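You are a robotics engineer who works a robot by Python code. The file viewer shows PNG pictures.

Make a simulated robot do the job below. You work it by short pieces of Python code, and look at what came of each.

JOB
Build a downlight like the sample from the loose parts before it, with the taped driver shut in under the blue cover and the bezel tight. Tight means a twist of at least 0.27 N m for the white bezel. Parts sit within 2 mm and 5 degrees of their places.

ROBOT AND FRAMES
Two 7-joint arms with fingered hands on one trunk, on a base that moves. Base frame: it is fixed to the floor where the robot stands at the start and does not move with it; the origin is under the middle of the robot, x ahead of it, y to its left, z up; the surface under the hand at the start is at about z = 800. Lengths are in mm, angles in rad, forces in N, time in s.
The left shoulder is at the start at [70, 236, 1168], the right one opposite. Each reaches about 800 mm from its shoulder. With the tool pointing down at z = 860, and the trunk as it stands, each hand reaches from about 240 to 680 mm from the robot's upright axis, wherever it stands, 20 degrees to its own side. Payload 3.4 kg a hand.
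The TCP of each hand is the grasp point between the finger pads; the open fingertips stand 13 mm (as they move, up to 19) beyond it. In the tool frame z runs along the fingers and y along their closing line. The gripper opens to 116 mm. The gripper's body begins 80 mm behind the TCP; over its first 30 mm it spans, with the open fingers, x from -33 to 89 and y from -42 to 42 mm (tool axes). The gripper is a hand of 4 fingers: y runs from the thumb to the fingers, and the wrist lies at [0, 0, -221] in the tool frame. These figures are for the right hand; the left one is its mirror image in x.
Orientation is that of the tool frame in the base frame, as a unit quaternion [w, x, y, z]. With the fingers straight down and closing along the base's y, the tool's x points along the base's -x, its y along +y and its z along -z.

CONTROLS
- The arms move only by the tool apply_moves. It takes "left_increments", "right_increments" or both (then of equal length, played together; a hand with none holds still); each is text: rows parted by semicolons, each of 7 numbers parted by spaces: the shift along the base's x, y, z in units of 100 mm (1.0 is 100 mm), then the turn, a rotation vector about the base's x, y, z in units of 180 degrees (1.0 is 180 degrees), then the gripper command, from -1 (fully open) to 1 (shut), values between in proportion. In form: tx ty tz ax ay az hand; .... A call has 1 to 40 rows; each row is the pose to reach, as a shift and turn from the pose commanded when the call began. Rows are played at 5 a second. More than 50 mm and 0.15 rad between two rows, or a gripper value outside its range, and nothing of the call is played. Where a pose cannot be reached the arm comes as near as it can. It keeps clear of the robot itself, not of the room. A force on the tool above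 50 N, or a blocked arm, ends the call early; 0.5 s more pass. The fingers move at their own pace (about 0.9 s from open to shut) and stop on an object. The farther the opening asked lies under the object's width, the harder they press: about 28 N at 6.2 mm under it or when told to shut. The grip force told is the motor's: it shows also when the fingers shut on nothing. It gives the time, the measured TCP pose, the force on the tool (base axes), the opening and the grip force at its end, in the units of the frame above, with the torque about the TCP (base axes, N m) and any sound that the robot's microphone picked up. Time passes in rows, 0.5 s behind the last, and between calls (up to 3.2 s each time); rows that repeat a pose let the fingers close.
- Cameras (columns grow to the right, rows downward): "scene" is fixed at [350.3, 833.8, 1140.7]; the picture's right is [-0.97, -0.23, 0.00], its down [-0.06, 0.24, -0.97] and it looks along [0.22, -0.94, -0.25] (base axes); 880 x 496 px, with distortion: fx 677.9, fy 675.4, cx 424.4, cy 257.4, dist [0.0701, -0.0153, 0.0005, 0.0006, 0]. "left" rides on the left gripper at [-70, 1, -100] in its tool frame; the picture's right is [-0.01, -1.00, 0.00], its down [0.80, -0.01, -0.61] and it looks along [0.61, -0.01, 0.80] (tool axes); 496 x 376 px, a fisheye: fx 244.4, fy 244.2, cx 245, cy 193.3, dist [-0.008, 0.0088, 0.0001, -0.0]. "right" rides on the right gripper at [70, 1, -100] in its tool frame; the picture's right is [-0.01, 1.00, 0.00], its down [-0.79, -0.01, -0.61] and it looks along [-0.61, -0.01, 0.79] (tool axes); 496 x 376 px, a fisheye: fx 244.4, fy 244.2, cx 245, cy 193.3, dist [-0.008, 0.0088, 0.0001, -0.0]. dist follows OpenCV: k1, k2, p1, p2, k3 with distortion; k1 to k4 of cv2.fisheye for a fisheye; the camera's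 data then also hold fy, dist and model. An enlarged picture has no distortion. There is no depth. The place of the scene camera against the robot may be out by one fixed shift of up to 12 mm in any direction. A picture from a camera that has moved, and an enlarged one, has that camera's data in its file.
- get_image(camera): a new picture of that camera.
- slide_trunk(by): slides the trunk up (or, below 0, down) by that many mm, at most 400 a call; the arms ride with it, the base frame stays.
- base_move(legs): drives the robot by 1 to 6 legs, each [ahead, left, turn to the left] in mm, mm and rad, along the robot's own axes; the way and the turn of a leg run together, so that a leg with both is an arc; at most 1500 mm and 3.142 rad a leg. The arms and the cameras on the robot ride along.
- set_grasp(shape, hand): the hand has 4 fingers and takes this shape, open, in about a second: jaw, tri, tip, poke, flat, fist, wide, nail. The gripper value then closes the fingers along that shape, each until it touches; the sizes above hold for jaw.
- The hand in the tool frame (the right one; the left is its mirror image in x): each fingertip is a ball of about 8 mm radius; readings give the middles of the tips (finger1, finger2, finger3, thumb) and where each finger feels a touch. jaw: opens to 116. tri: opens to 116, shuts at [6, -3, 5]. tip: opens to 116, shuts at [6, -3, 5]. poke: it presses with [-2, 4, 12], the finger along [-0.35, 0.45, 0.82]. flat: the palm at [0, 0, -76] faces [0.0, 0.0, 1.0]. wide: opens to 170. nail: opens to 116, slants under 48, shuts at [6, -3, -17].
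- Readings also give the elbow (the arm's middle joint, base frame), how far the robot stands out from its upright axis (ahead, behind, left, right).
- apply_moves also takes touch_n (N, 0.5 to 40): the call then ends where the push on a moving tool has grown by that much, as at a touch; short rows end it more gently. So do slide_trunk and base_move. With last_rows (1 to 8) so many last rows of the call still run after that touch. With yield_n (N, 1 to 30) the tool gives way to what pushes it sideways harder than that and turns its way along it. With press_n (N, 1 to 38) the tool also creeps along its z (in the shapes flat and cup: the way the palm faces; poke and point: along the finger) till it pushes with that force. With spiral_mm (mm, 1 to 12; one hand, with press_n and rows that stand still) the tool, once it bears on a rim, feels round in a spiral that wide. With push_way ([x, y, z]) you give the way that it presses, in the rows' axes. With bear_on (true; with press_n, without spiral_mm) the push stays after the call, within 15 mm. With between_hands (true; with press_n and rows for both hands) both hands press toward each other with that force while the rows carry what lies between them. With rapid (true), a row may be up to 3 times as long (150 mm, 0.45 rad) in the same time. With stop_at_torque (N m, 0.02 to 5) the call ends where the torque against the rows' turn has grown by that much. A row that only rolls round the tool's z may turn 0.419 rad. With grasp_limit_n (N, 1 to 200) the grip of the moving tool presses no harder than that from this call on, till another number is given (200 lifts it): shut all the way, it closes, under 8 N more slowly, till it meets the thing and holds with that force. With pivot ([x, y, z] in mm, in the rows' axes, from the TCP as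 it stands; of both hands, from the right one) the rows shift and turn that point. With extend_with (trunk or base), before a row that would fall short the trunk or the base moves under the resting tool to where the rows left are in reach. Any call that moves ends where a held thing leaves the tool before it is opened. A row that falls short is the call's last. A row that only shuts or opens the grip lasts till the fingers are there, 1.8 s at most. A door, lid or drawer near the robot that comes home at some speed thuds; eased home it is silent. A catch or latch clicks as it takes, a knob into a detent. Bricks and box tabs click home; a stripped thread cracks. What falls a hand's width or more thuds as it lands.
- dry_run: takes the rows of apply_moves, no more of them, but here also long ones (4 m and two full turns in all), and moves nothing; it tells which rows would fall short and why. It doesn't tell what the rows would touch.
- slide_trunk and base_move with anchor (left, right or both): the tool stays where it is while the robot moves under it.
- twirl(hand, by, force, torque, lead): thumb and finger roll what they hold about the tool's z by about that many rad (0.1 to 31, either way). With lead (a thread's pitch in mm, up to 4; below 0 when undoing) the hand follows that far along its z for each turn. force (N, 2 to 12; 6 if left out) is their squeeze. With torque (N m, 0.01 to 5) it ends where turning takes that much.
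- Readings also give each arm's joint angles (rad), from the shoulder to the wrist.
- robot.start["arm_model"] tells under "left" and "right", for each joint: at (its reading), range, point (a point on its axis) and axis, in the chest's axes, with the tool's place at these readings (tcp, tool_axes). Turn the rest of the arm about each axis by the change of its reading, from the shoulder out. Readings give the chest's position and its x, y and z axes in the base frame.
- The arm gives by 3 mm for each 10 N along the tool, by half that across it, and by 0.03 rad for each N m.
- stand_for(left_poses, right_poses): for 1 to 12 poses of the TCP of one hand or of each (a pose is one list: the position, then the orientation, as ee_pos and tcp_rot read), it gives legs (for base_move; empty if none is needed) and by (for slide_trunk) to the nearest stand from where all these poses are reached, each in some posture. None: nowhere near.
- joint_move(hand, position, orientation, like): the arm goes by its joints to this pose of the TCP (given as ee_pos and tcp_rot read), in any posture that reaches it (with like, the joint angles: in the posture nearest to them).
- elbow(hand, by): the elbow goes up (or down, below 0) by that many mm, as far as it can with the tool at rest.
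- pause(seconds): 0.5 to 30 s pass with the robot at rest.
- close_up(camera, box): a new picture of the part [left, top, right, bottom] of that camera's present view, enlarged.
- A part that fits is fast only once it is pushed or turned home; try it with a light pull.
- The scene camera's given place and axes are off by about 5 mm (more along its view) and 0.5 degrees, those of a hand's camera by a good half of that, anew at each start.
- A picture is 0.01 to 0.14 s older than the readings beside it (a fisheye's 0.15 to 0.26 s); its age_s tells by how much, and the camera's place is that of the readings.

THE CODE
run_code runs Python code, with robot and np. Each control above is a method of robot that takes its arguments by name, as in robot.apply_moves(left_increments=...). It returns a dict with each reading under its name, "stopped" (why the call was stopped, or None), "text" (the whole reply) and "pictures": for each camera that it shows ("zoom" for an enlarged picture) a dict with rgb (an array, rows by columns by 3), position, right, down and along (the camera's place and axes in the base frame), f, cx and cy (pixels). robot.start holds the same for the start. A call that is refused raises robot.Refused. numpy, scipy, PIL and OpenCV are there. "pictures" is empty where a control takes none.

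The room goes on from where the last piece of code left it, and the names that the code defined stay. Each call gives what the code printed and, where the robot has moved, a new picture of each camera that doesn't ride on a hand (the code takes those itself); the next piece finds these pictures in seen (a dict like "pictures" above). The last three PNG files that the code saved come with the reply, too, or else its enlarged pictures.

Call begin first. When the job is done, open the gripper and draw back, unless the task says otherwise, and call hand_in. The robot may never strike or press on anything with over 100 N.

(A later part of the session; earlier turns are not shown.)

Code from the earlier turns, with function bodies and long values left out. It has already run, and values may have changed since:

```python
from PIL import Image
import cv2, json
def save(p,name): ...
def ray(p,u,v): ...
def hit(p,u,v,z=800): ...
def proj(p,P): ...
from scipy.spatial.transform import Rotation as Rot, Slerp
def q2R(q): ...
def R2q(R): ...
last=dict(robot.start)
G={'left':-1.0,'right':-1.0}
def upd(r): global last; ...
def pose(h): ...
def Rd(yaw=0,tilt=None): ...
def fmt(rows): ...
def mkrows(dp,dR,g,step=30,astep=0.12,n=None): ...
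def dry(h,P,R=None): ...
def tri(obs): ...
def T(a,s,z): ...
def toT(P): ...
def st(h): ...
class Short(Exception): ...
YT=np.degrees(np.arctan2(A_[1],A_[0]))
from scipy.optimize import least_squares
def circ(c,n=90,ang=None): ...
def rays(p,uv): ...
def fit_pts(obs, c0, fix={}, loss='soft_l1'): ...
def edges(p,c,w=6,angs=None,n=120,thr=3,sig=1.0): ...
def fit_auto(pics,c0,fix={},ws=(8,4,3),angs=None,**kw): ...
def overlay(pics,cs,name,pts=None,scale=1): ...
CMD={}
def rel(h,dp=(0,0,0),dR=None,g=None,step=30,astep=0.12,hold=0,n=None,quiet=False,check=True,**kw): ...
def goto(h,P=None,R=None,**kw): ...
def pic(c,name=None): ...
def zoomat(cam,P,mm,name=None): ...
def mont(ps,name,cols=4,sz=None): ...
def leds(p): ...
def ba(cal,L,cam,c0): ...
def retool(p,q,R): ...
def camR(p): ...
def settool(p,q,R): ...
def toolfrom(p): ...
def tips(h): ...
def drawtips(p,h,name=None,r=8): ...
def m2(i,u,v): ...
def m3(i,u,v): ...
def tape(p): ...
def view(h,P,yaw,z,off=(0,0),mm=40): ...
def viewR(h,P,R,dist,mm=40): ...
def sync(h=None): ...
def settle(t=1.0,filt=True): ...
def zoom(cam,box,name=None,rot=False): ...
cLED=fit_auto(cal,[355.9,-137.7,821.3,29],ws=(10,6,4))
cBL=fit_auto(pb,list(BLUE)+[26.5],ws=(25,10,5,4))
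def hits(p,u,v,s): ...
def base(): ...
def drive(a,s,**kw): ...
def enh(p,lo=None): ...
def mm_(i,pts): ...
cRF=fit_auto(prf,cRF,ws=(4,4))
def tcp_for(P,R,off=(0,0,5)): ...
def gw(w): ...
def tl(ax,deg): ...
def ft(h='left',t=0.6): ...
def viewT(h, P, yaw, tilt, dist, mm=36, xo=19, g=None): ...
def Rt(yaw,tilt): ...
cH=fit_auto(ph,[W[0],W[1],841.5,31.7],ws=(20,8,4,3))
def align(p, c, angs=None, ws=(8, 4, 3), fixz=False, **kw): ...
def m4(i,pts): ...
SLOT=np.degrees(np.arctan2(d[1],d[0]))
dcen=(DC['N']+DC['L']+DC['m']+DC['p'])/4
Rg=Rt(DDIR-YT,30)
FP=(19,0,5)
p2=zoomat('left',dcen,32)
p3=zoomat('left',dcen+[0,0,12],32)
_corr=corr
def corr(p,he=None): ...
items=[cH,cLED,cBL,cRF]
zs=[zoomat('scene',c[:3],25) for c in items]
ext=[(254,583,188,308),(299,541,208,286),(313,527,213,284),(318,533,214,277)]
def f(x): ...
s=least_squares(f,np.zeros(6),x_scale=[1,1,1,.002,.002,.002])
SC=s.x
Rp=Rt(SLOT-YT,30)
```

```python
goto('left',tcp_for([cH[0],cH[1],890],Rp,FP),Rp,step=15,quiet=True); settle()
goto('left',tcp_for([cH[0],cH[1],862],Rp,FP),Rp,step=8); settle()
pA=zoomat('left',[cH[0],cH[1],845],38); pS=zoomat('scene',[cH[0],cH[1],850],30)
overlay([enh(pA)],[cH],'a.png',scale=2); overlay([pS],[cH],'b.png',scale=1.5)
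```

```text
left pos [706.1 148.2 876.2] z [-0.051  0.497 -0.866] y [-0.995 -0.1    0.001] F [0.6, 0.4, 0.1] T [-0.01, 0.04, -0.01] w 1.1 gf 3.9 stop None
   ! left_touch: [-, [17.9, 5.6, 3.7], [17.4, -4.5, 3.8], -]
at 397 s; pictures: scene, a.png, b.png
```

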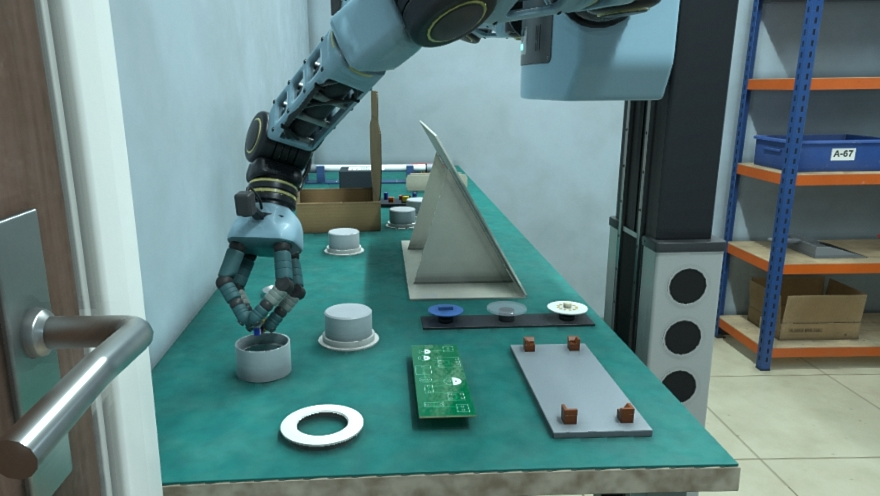

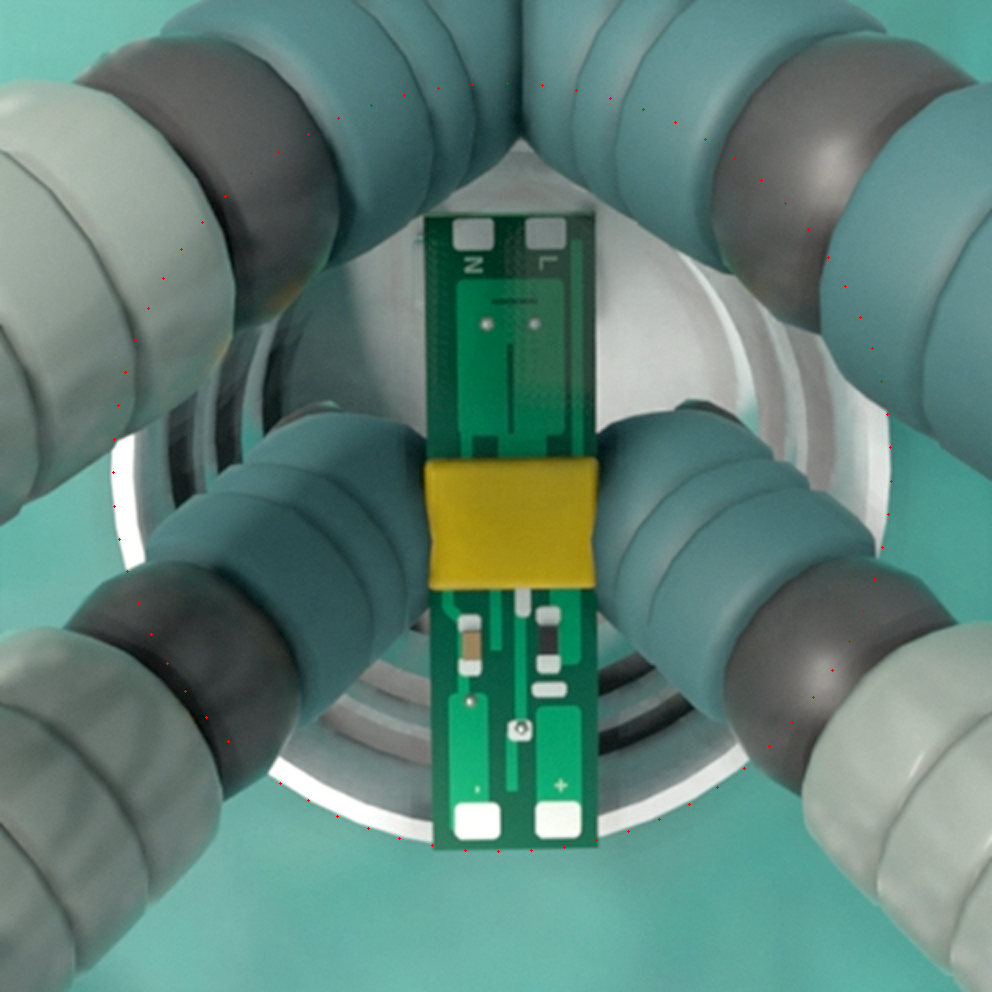

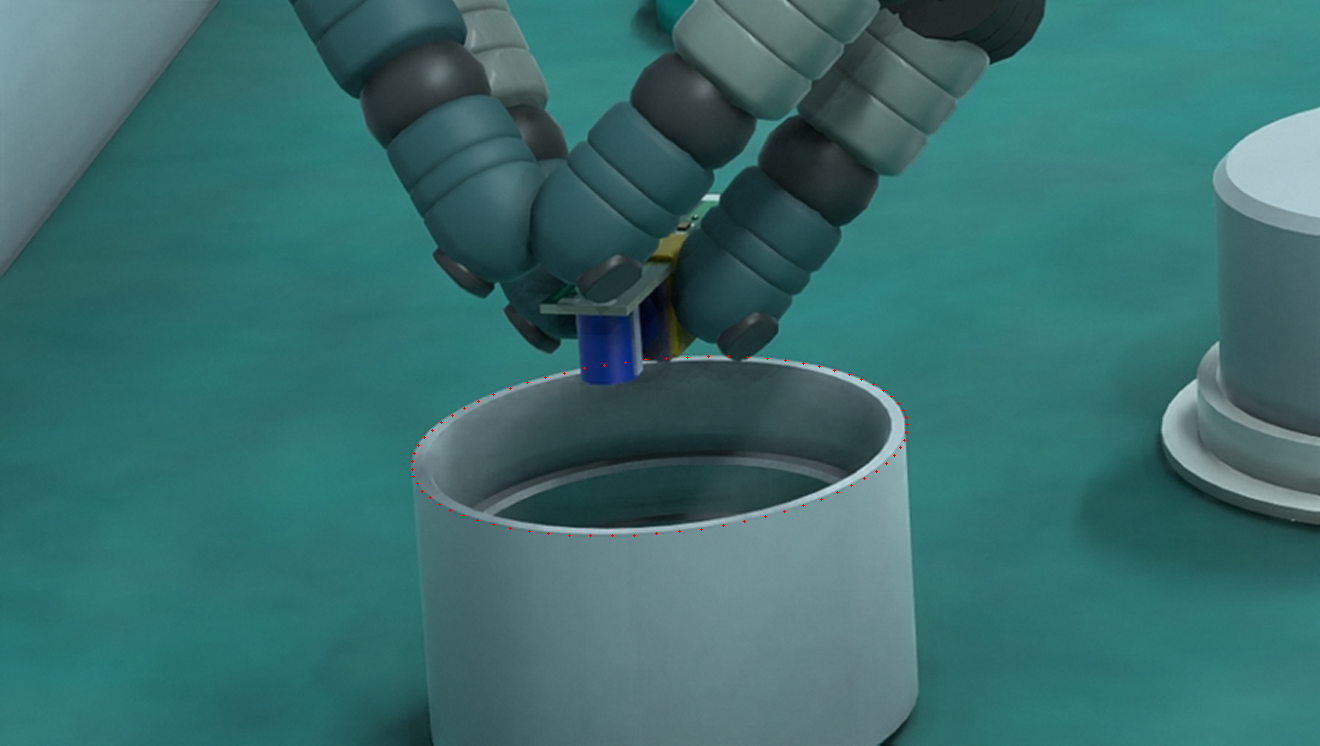

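```python
MD=dict(N=(22.1,5.85,0),L=(22.1,-5.85,0),m=(-22.1,5.85,0),p=(-22.1,-5.85,0))
def solve_drv(obs,x0):
    def f(x):
        R=Rot.from_euler('ZYX',x[3:6],degrees=True); o=[]
        for p,k,u,v,w in obs: o+=list((proj(p,x[:3]+R.apply(MD[k]))[0]-[u,v])*w)
        return np.array(o)
    s=least_squares(f,x0); print('drv',(s.x[:3]-[cH[0],cH[1],0]).round(2),'yaw,pitch,roll',s.x[3:].round(2),'res',s.fun.round(1)); return s.x
RIMV=[(-10,25),(168,195),(243,262),(286,305)]
def showangs(p,c,name):
    im=cv2.resize(enh(p)['rgb'],None,fx=2,fy=2,interpolation=cv2.INTER_CUBIC)
    for a in range(0,360,15):
        u,v=proj(p,circ(c,ang=[np.radians(a)]))[0]*2; cv2.putText(im,str(a),(int(u),int(v)),0,0.5,(255,0,0),1); cv2.circle(im,(int(u),int(v)),2,(255,0,0),-1)
    Image.fromarray(im).save(name)
showangs(pA,cH,'a.png')
pS2=align(pS,cH,angs=[(-30,210)],fixz=False,ws=(4,3)); print(pS2['shift'])
pS2=dict(pS)
sc=lambda u,v,k:((u+.5)/k-.5,(v+.5)/k-.5)
x=solve_drv([(pA,'N',*sc(425,215,2),1),(pA,'L',*sc(595,213,2),1),(pA,'m',*sc(433,850,2),1),(pA,'p',*sc(597,848,2),1),(pS2,'L',*sc(541,304,1.5),.7),(pS2,'N',*sc(628,307,1.5),.7),(pS2,'m',*sc(720,196,1.5),.3)],[cH[0],cH[1],864,96,0,0])
```

```text
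[-1.8256894   3.04848571  1.16472003]
drv [  0.52   0.28 867.65] yaw,pitch,roll [96.27  0.05  0.52] res [-1.1  0.   1.   0.1 -0.4 -0.   1.2 -0.3 -0.4  0.1 -0.1  0.1  4.7 -0.5]
at 397 s; pictures: a.png
```

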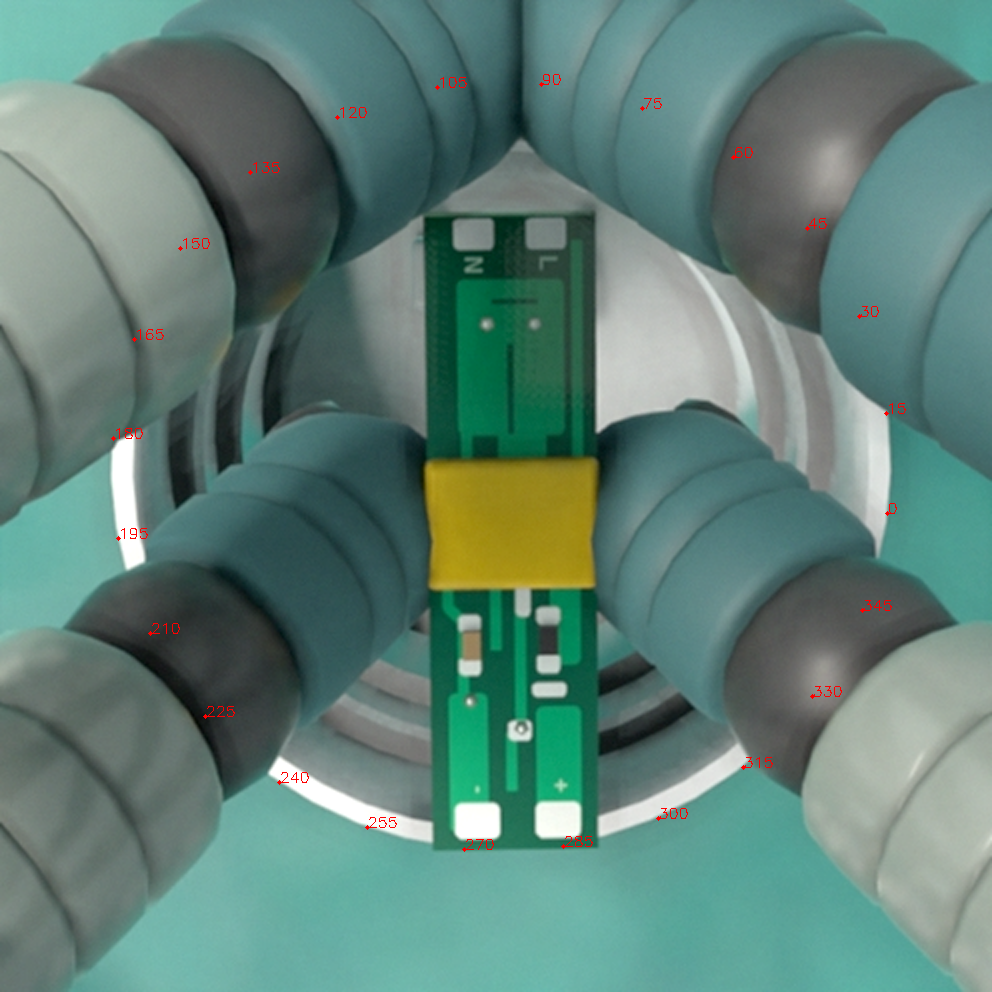

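```python
RIMV=[(183,197),(-5,12),(242,262),(291,313)]
def relcam(p,P,R):
    C=Rot.from_matrix(np.stack([p['right'],p['down'],p['along']],1)); return C.inv().apply(P-p['position']),C.inv()*R
def fromcam(p,pr):
    C=Rot.from_matrix(np.stack([p['right'],p['down'],p['along']],1)); return p['position']+C.apply(pr[0]),C*pr[1]
qA=align(pA,cH,angs=RIMV,fixz=True,ws=(4,3)); print(qA['shift'],qA['e'])
DREL=relcam(pA,x[:3],Rot.from_euler('ZYX',x[3:],degrees=True))
def checkdrv(name='a.png',angs=RIMV):
    p=zoomat('left',[cH[0],cH[1],840],38); q=align(p,cH,angs=angs,fixz=True,ws=(5,3))
    P,R=fromcam(q,DREL); print('shift',q['shift'].round(2),'e',round(q['e'],2),'drv off',(P-[cH[0],cH[1],0]).round(2),R.as_euler('ZYX',degrees=True).round(2))
    overlay([enh(q)],[cH,[cH[0],cH[1],cH[2],30.05]],name,pts=[P+R.apply(v) for v in MD.values()],scale=2); return P,R,q
P,R=fromcam(qA,DREL); print(P-[cH[0],cH[1],0])
rel('left',(cH[0]-P[0],cH[1]-P[1],-16),step=4); settle()
P,R,q=checkdrv(); showangs(q,cH,'c.png')
zoomat('scene',[cH[0],cH[1],850],30,'b.png');
```

```text
[ 0.13025467 -0.241621    0.        ] 0.014331737601405948
[  0.65353243   0.04181602 867.64584212]
left pos [704.7 149.2 860.3] z [-0.051  0.497 -0.867] y [-0.995 -0.101  0.001] F [0.0, -0.4, -0.1] T [0.01, 0.02, 0.01] w 1.1 gf 4.2 stop None
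   ! left_touch: [-, [17.9, 5.5, 4.3], [18.0, -5.7, 3.9], -]
shift [-0.28 -0.64  0.  ] e 0.04 drv off [ -0.52  -0.79 850.91] [96.42 -0.05  0.47]
at 400 s; pictures: scene, a.png, c.png, b.png
```

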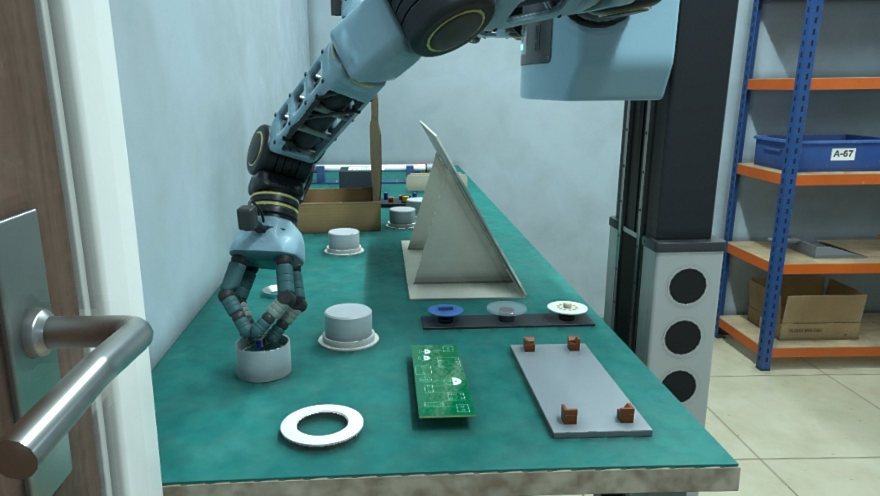

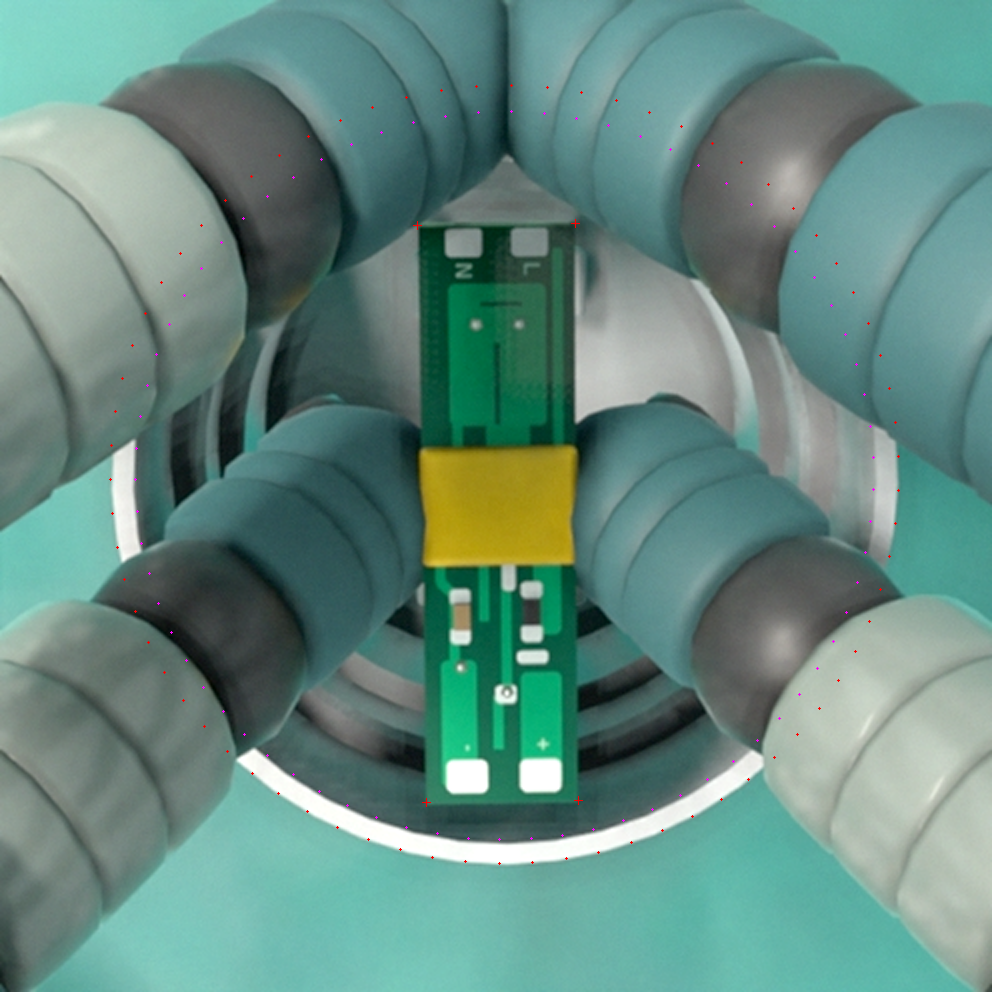

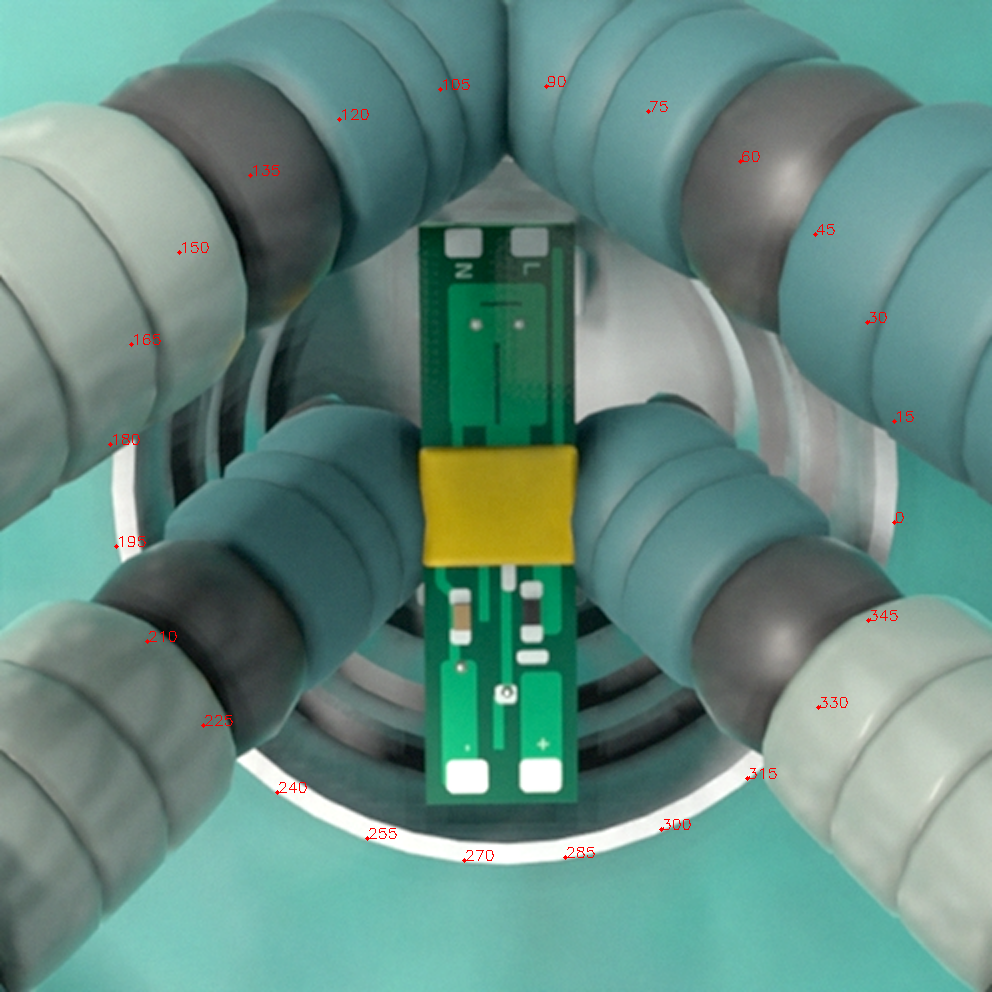

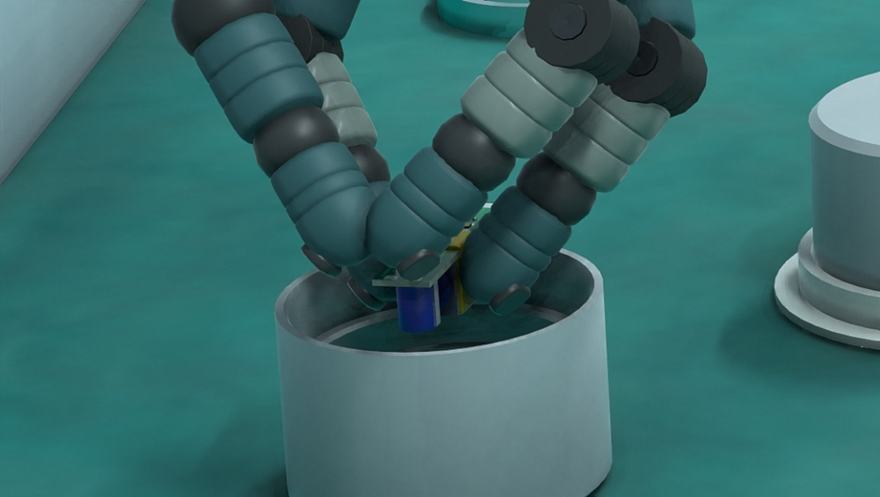

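```python
RIMV=[(183,196),(-4,11),(235,315)]
def checkdrv(name='a.png',angs=RIMV):
    p=zoomat('left',[cH[0],cH[1],840],38); q=align(p,cH,angs=angs,fixz=False,ws=(5,3))
    P,R=fromcam(q,DREL); print('shift',q['shift'].round(2),'e',round(q['e'],2),'drv off',(P-[cH[0],cH[1],0]).round(2),R.as_euler('ZYX',degrees=True).round(2))
    overlay([enh(q)],[cH,[cH[0],cH[1],cH[2],30.05]],name,pts=[P+R.apply(v) for v in MD.values()],scale=2); return P,R,q
def touch(h='left'): return last.get(h+'_touch') if h+'_touch' in last['text'] else None
P,R,q=checkdrv()
rel('left',(cH[0]-P[0],cH[1]-P[1],-6),step=2,quiet=True); settle(); print(last['left_mean force'],touch())
P,R,q=checkdrv()
for i in range(3):
    rel('left',((cH[0]-P[0])*.8,(cH[1]-P[1])*.8,-2),step=1,quiet=True); settle(); print(last['left_mean force'],touch())
    P,R,q=checkdrv()
    if np.linalg.norm(last['left_mean force'])>1: break
zoomat('scene',[cH[0],cH[1],845],30,'b.png');
```

```text
shift [-0.33 -0.38  0.61] e 0.0 drv off [ -0.57  -0.53 851.52] [96.42 -0.05  0.47]
[0.35, 0.15, -0.07] [None, [18.5, 4.7, 3.8], [18.6, -5.1, 4.4], None]
shift [ 0.39 -0.79  0.03] e 0.01 drv off [  0.45   0.01 845.07] [96.14 -0.05  0.49]
[-0.01, -0.21, -0.24] [None, [17.9, 4.9, 4.1], [18.1, -5.2, 4.0], None]
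shift [-0.23  0.24  0.27] e 0.01 drv off [ -0.46   0.31 842.96] [96.2   0.06  0.6 ]
[-0.36, -0.31, -0.26] [None, [17.0, 5.1, 4.2], [18.0, -5.3, 3.8], None]
shift [0.29 0.27 0.23] e 0.01 drv off [  0.72   0.11 841.57] [96.25 -0.01  0.53]
[-0.24, 0.02, -0.08] [None, [17.5, 5.0, 4.3], [17.5, -4.8, 4.5], None]
shift [-0.01 -0.25  0.36] e 0.0 drv off [ -0.14  -0.04 839.44] [96.24 -0.06  0.53]
at 408 s; pictures: scene, a.png, b.png
```

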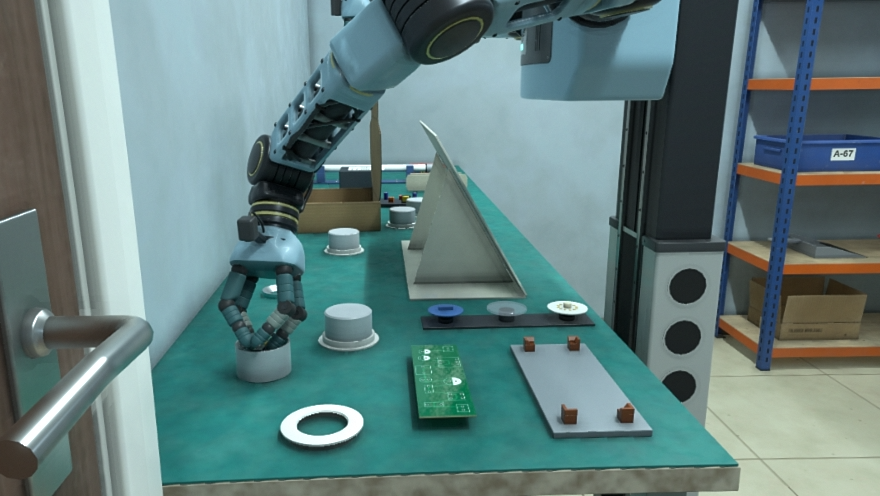

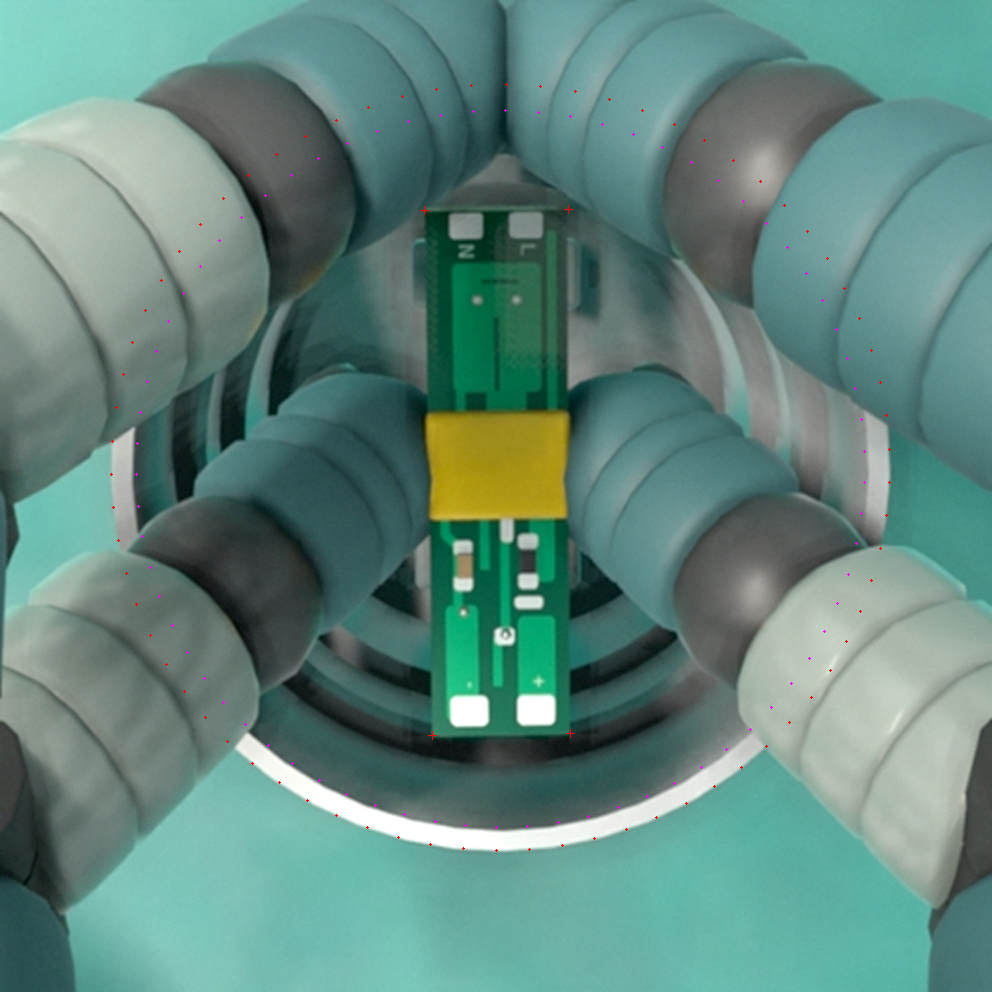

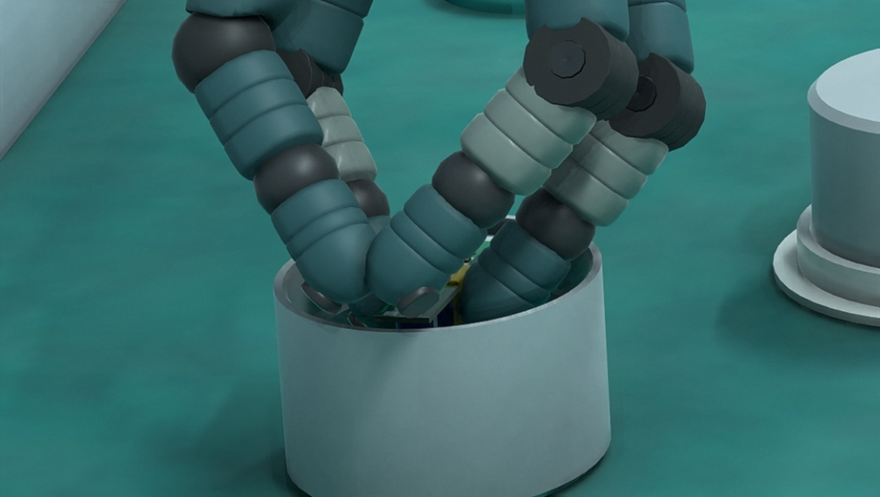

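```python
r=rel('left',g=gw(15),hold=3); print([l for l in r['text'].split('\n') if 'sound' in l]); settle()
p=zoomat('left',[cH[0],cH[1],825],38)
rel('left',(0,0,30),step=5,quiet=True); rel('left',g=gw(80),hold=3,quiet=True); settle()
p2=zoomat('left',[cH[0],cH[1],825],38)
Image.fromarray(cv2.resize(np.concatenate([enh(p)['rgb'],enh(p2)['rgb']],1),None,fx=1.6,fy=1.6,interpolation=cv2.INTER_CUBIC)).save('a.png')
```

```text
left pos [706.5 148.8 847.8] z [-0.049  0.496 -0.867] y [-0.995 -0.098  0.   ] F [1.3, -0.6, 0.1] T [0.0, 0.0, 0.01] w 14.7 gf 0.0 stop None
   ! left_touch: [-, [22.5, 29.0, -3.0], -, -]
[]
at 414 s; pictures: scene, a.png
```

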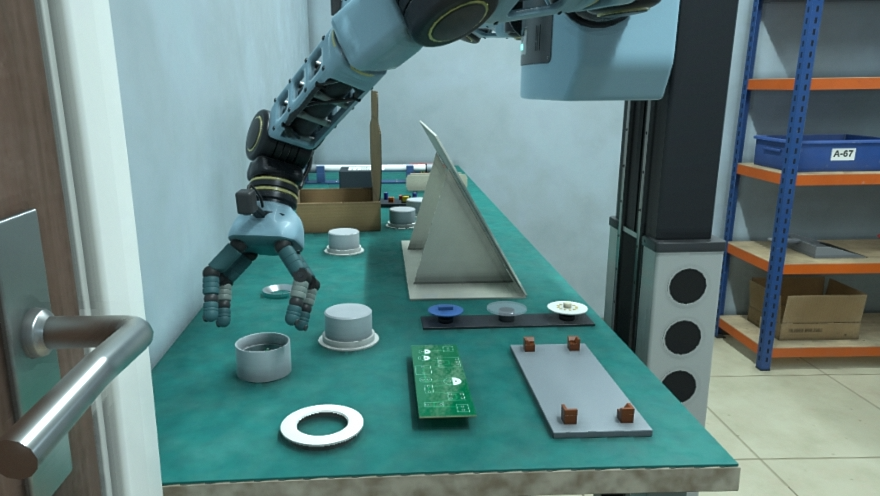

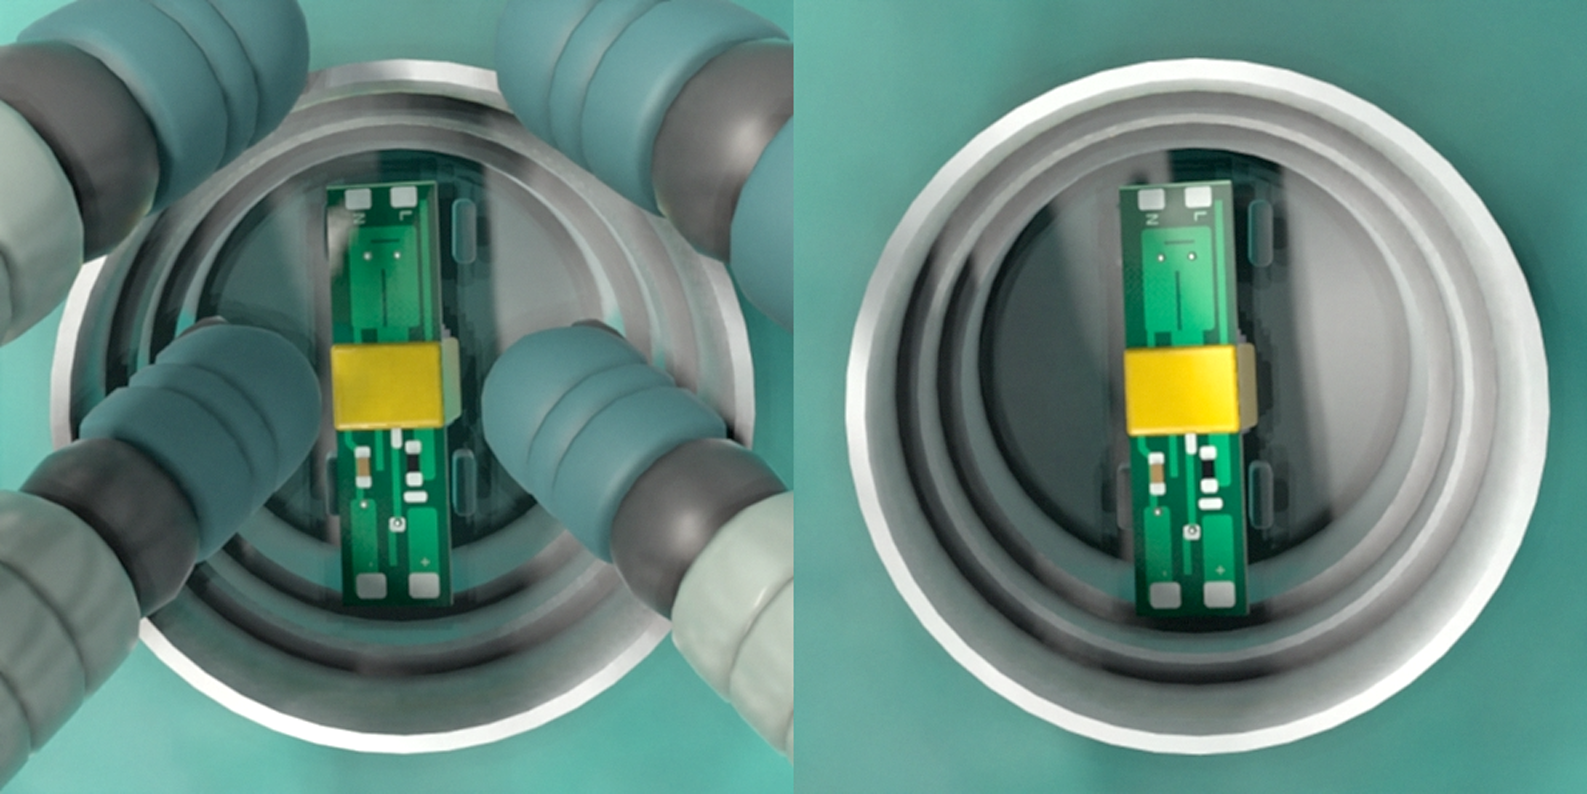

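```python
HO=np.array([cH[0],cH[1],825])
pv=[p2]
for yaw,tilt,dist in [(79,5,45),(0,15,45),(165,15,45)]:
    pv.append(viewT('left',HO,yaw,tilt,dist,mm=38,g=gw(100)))
cH0=cH.copy(); cH=fit_auto(pv,cH,fix={2:cH[2],3:cH[3]},ws=(8,4,3))
pv=[align(p,cH) for p in pv]
mont([cv2.resize(enh(p)['rgb'],None,fx=1.5,fy=1.5,interpolation=cv2.INTER_CUBIC) for p in pv],'a.png',2)
```

```text
circle [707.39 135.06 840.14  32.1 ] T [716.2 -75.9 840.1] err 0.09 [63, 120, 120, 118]
at 428 s; pictures: scene, a.png
```

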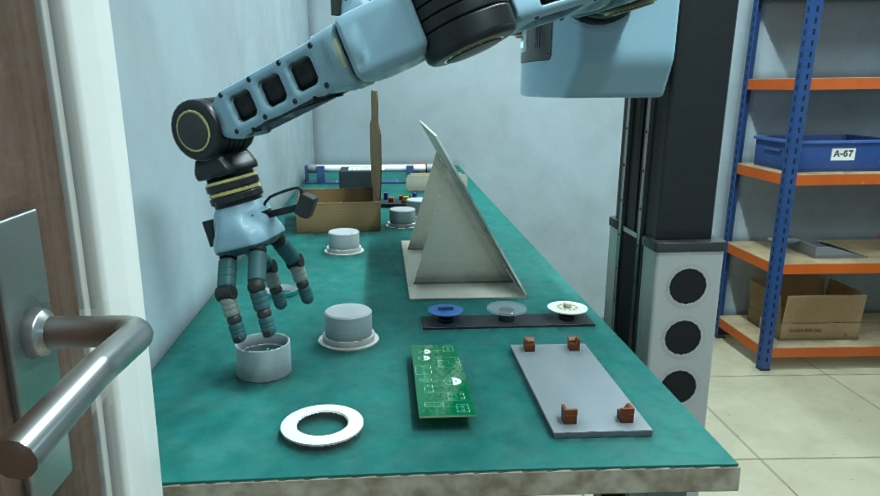

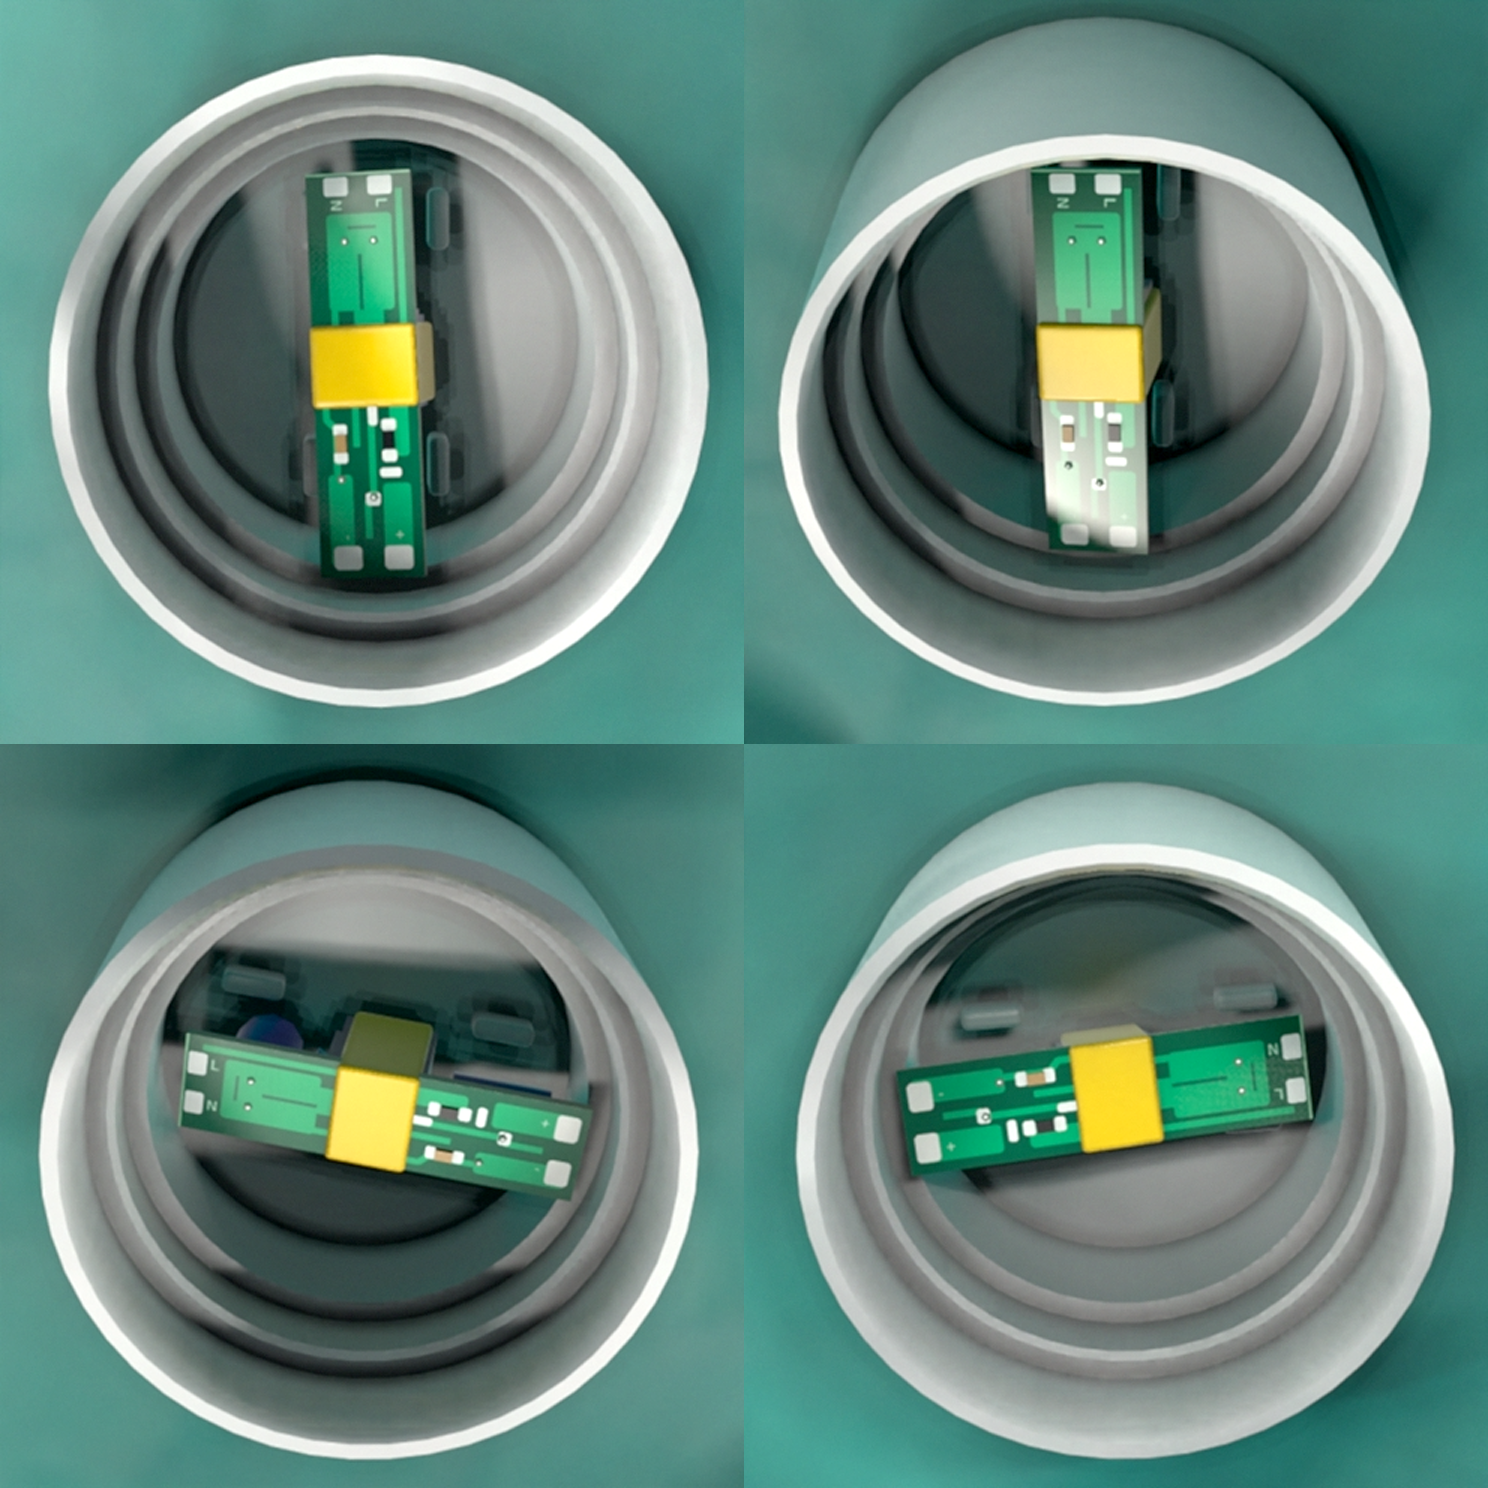

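```python
def mq(i,k,u,v): return (pv[i],k,*sc(u-744*(i%2),v-744*(i//2),1.5),1)
x=solve_drv([mq(0,'N',306,173),mq(0,'L',412,169),mq(0,'m',323,577),mq(0,'p',427,574),mq(1,'N',1031,171),mq(1,'L',1141,170),mq(1,'m',1049,549),mq(1,'p',1148,553),
 mq(2,'L',187,1034),mq(2,'N',180,1125),mq(2,'p',591,1104),mq(2,'m',570,1200),mq(3,'N',1301,1015),mq(3,'L',1312,1118),mq(3,'m',897,1071),mq(3,'p',909,1177)],[cH[0],cH[1],818,96,0,0])
R=Rot.from_euler('ZYX',x[3:],degrees=True); e1=np.array([np.cos(np.radians(SLOT)),np.sin(np.radians(SLOT)),0]); e2=np.array([-e1[1],e1[0],0])
def slotf(P): d=P-[cH[0],cH[1],0]; return np.array([d@e1,d@e2,d[2]]).round(1)
for k,v in MD.items(): P=x[:3]+R.apply(v); print(k,slotf(P),np.hypot(*slotf(P)[:2]).round(1),'bottom',slotf(P+R.apply([0,0,-13.5])))
print(slotf(x[:3]))
```

```text
drv [ -0.93  -1.82 819.36] yaw,pitch,roll [98.04  6.54 -8.87] res [-0.5  2.  -1.   0.9 -0.7 -0.5  0.1  0.2 -0.4 -0.1 -0.2  0.8  0.8 -0.7  1.3 -0.9  0.6 -1.5 -1.   0.7 -0.   2.1 -0.6 -0.1 -0.6  0.3 -0.8  1.4 -0.2  0.2  2.8
 -0. ]
N [ 19.9   7.7 815.9] 21.3 bottom [ 18.5   5.5 802.7]
L [ 20.5  -3.9 817.7] 20.9 bottom [ 19.1  -6.  804.5]
m [-24.    6.1 821. ] 24.8 bottom [-25.4   4.  807.7]
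p [-23.4  -5.4 822.8] 24.0 bottom [-24.8  -7.6 809.5]
[ -1.7   1.1 819.4]
at 428 s; pictures: none, as the robot has not moved
```

```python
xd=x.copy()
Rk=Rd(SLOT)
goto('left',[cH[0],cH[1],900],Rk,quiet=True)
upd(robot.set_grasp(shape='poke',hand='left')); G['left']=-1
rel('left',g=0.8,hold=3,quiet=True); settle(); print(last['left_fingertips'])
PK=(-0.7,0.8,5.1)
def SP(a,b,z): return np.array([cH[0],cH[1],0])+a*e1+b*e2+[0,0,z]
goto('left',tcp_for(SP(-8,0.5,845),Rk,PK),Rk,step=10,quiet=True); settle()
p=zoomat('left',SP(0,0,830),42); im=drawtips(enh(p),'left')
goto('left',tcp_for(SP(-8,0.5,833),Rk,PK),Rk,step=4,quiet=True); settle()
for i in range(12):
    rel('left',(0,0,-0.7),quiet=True); f,_=ft()
    print(slotf(CMD['left'][0]+Rk.apply(PK)),f,touch())
    if f[2]>0.8 or touch(): break
p=zoomat('left',SP(0,0,830),42); mont([im,enh(p)],'a.png'); zoomat('scene',SP(0,0,845),30,'b.png');
```

```text
[[-18.7, 12.9, -21.3], [19.6, 12.1, -21.3], [18.6, -12.7, -20.7], [-1.6, 1.2, 6.0]]
[ -8.    0.5 832.4] [ 0.16  0.29 -0.02] None
[ -8.    0.5 831.7] [ 0.18 -0.11  0.03] None
[ -8.    0.5 831. ] [-0.16 -0.16  0.91] [None, None, None, [-3.1, -2.3, 16.0]]
at 447 s; pictures: scene, a.png, b.png
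```

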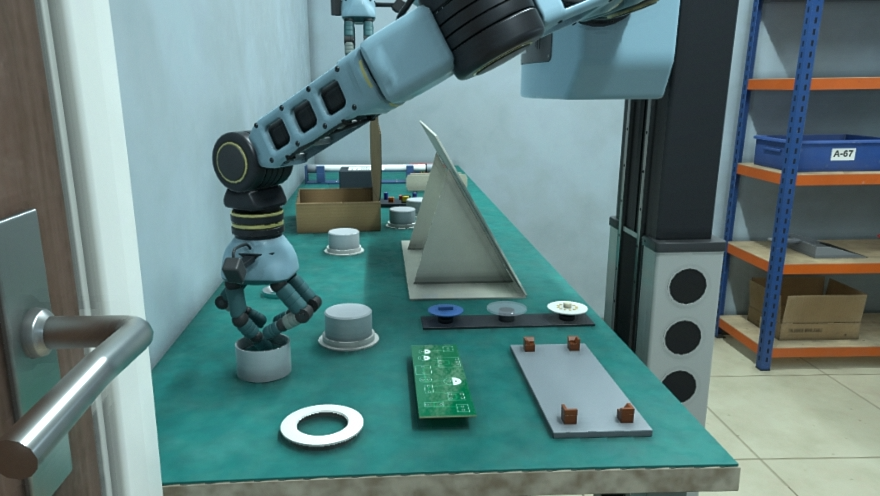

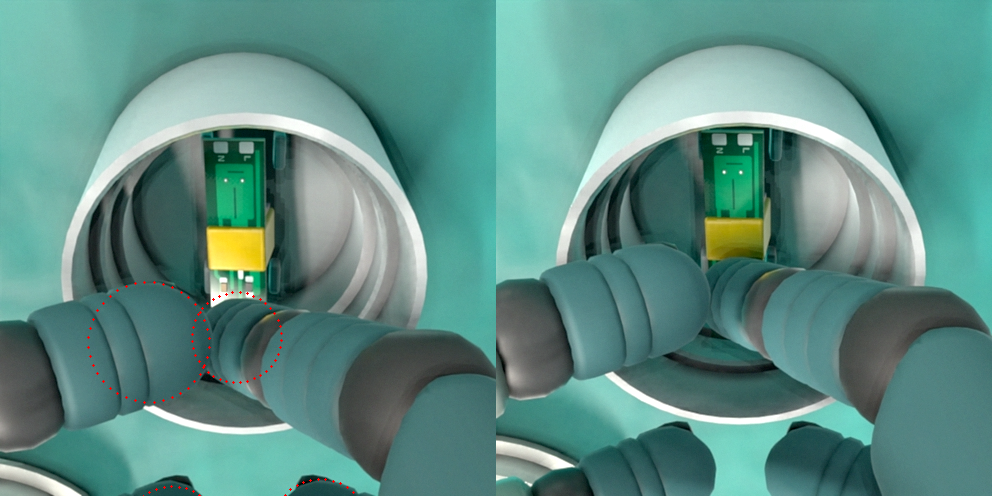

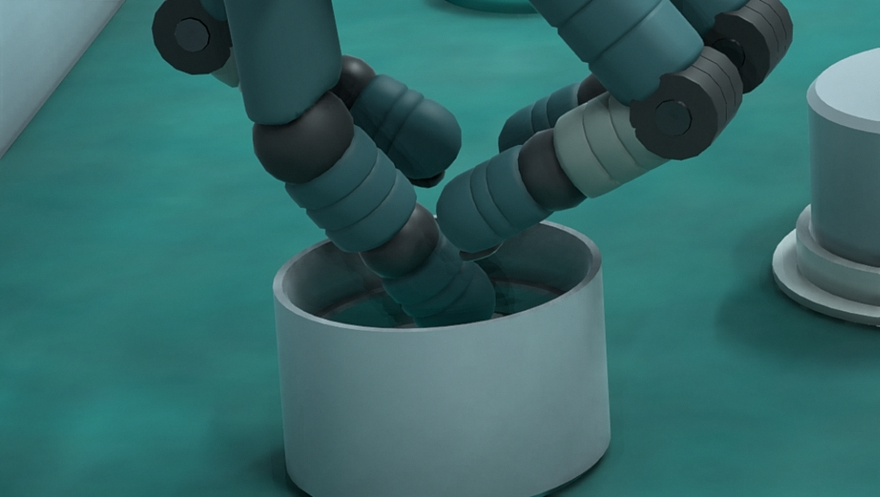

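```python
ims=[]
for i in range(3):
    rel('left',1.0*e1+0.3*e2+[0,0,-0.25],quiet=True); f,_=ft()
    print(slotf(CMD['left'][0]+Rk.apply(PK)),f,touch())
    ims.append(enh(zoomat('left',SP(0,0,825),36)))
mont(ims,'a.png')
```

```text
[ -7.    0.8 830.7] [ 0.08 -0.37  1.13] [None, None, None, [-2.2, -1.9, 15.3]]
[ -6.    1.1 830.5] [0.02 0.34 0.66] [None, None, None, [-3.2, -1.4, 16.1]]
[ -5.    1.4 830.2] [-0.33 -0.07  2.23] [None, None, None, [-2.1, -2.1, 15.4]]
at 451 s; pictures: scene, a.png
```

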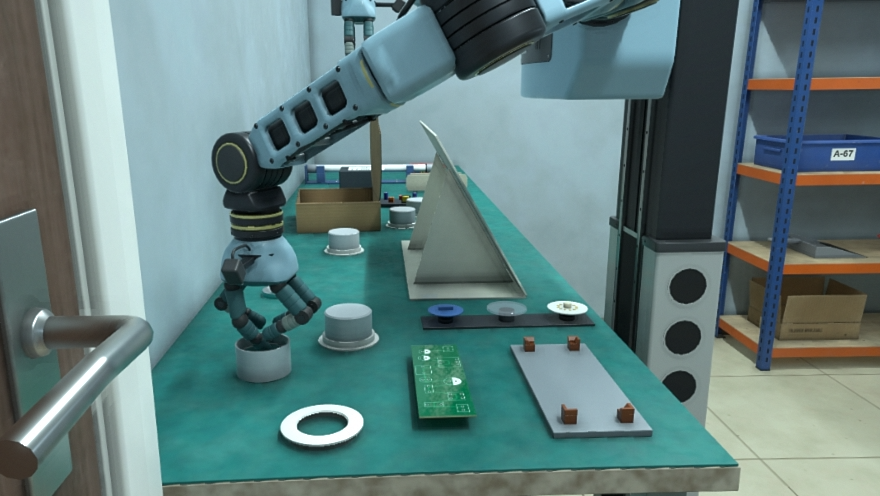

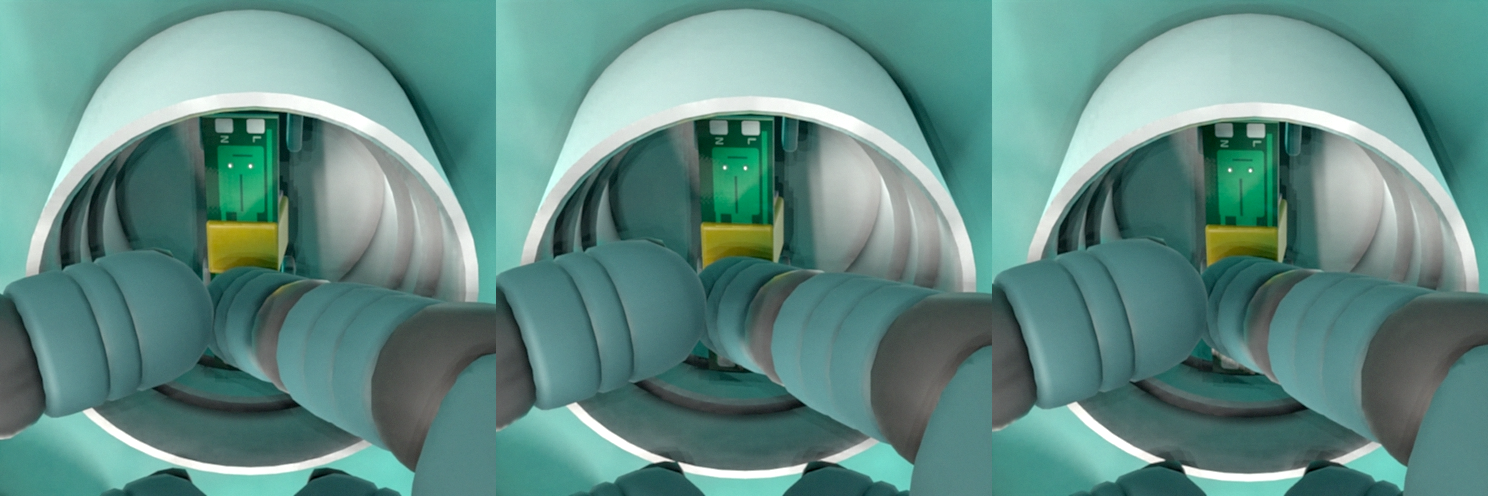

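```python
rel('left',(0,0,35),step=6,quiet=True)
upd(robot.set_grasp(shape='jaw',hand='left')); G['left']=-1
PADS=dict(pN=(20.6,2.45,0),pL=(20.6,-2.45,0),pm=(-20.25,2.75,0),pp=(-20.25,-2.85,0))
MD.update(PADS)
def looks(lst=[(79,30,45),(0,15,45),(165,15,45)],name='a.png'):
    global cH
    pv=[viewT('left',[cH[0],cH[1],825],yaw,tilt,dist,mm=38,g=gw(100)) for yaw,tilt,dist in lst]
    cH=fit_auto(pv,cH,fix={2:cH[2],3:cH[3]},ws=(14,6,3))
    pv=[align(p,cH) for p in pv]
    mont([cv2.resize(enh(p)['rgb'],None,fx=1.25,fy=1.25,interpolation=cv2.INTER_CUBIC) for p in pv],name,3)
    return pv
pv=looks()
```

```text
circle [707.39 134.3  840.14  32.1 ] T [715.9 -76.6 840.1] err 0.14 [90, 58, 118]
at 468 s; pictures: scene, a.png
```

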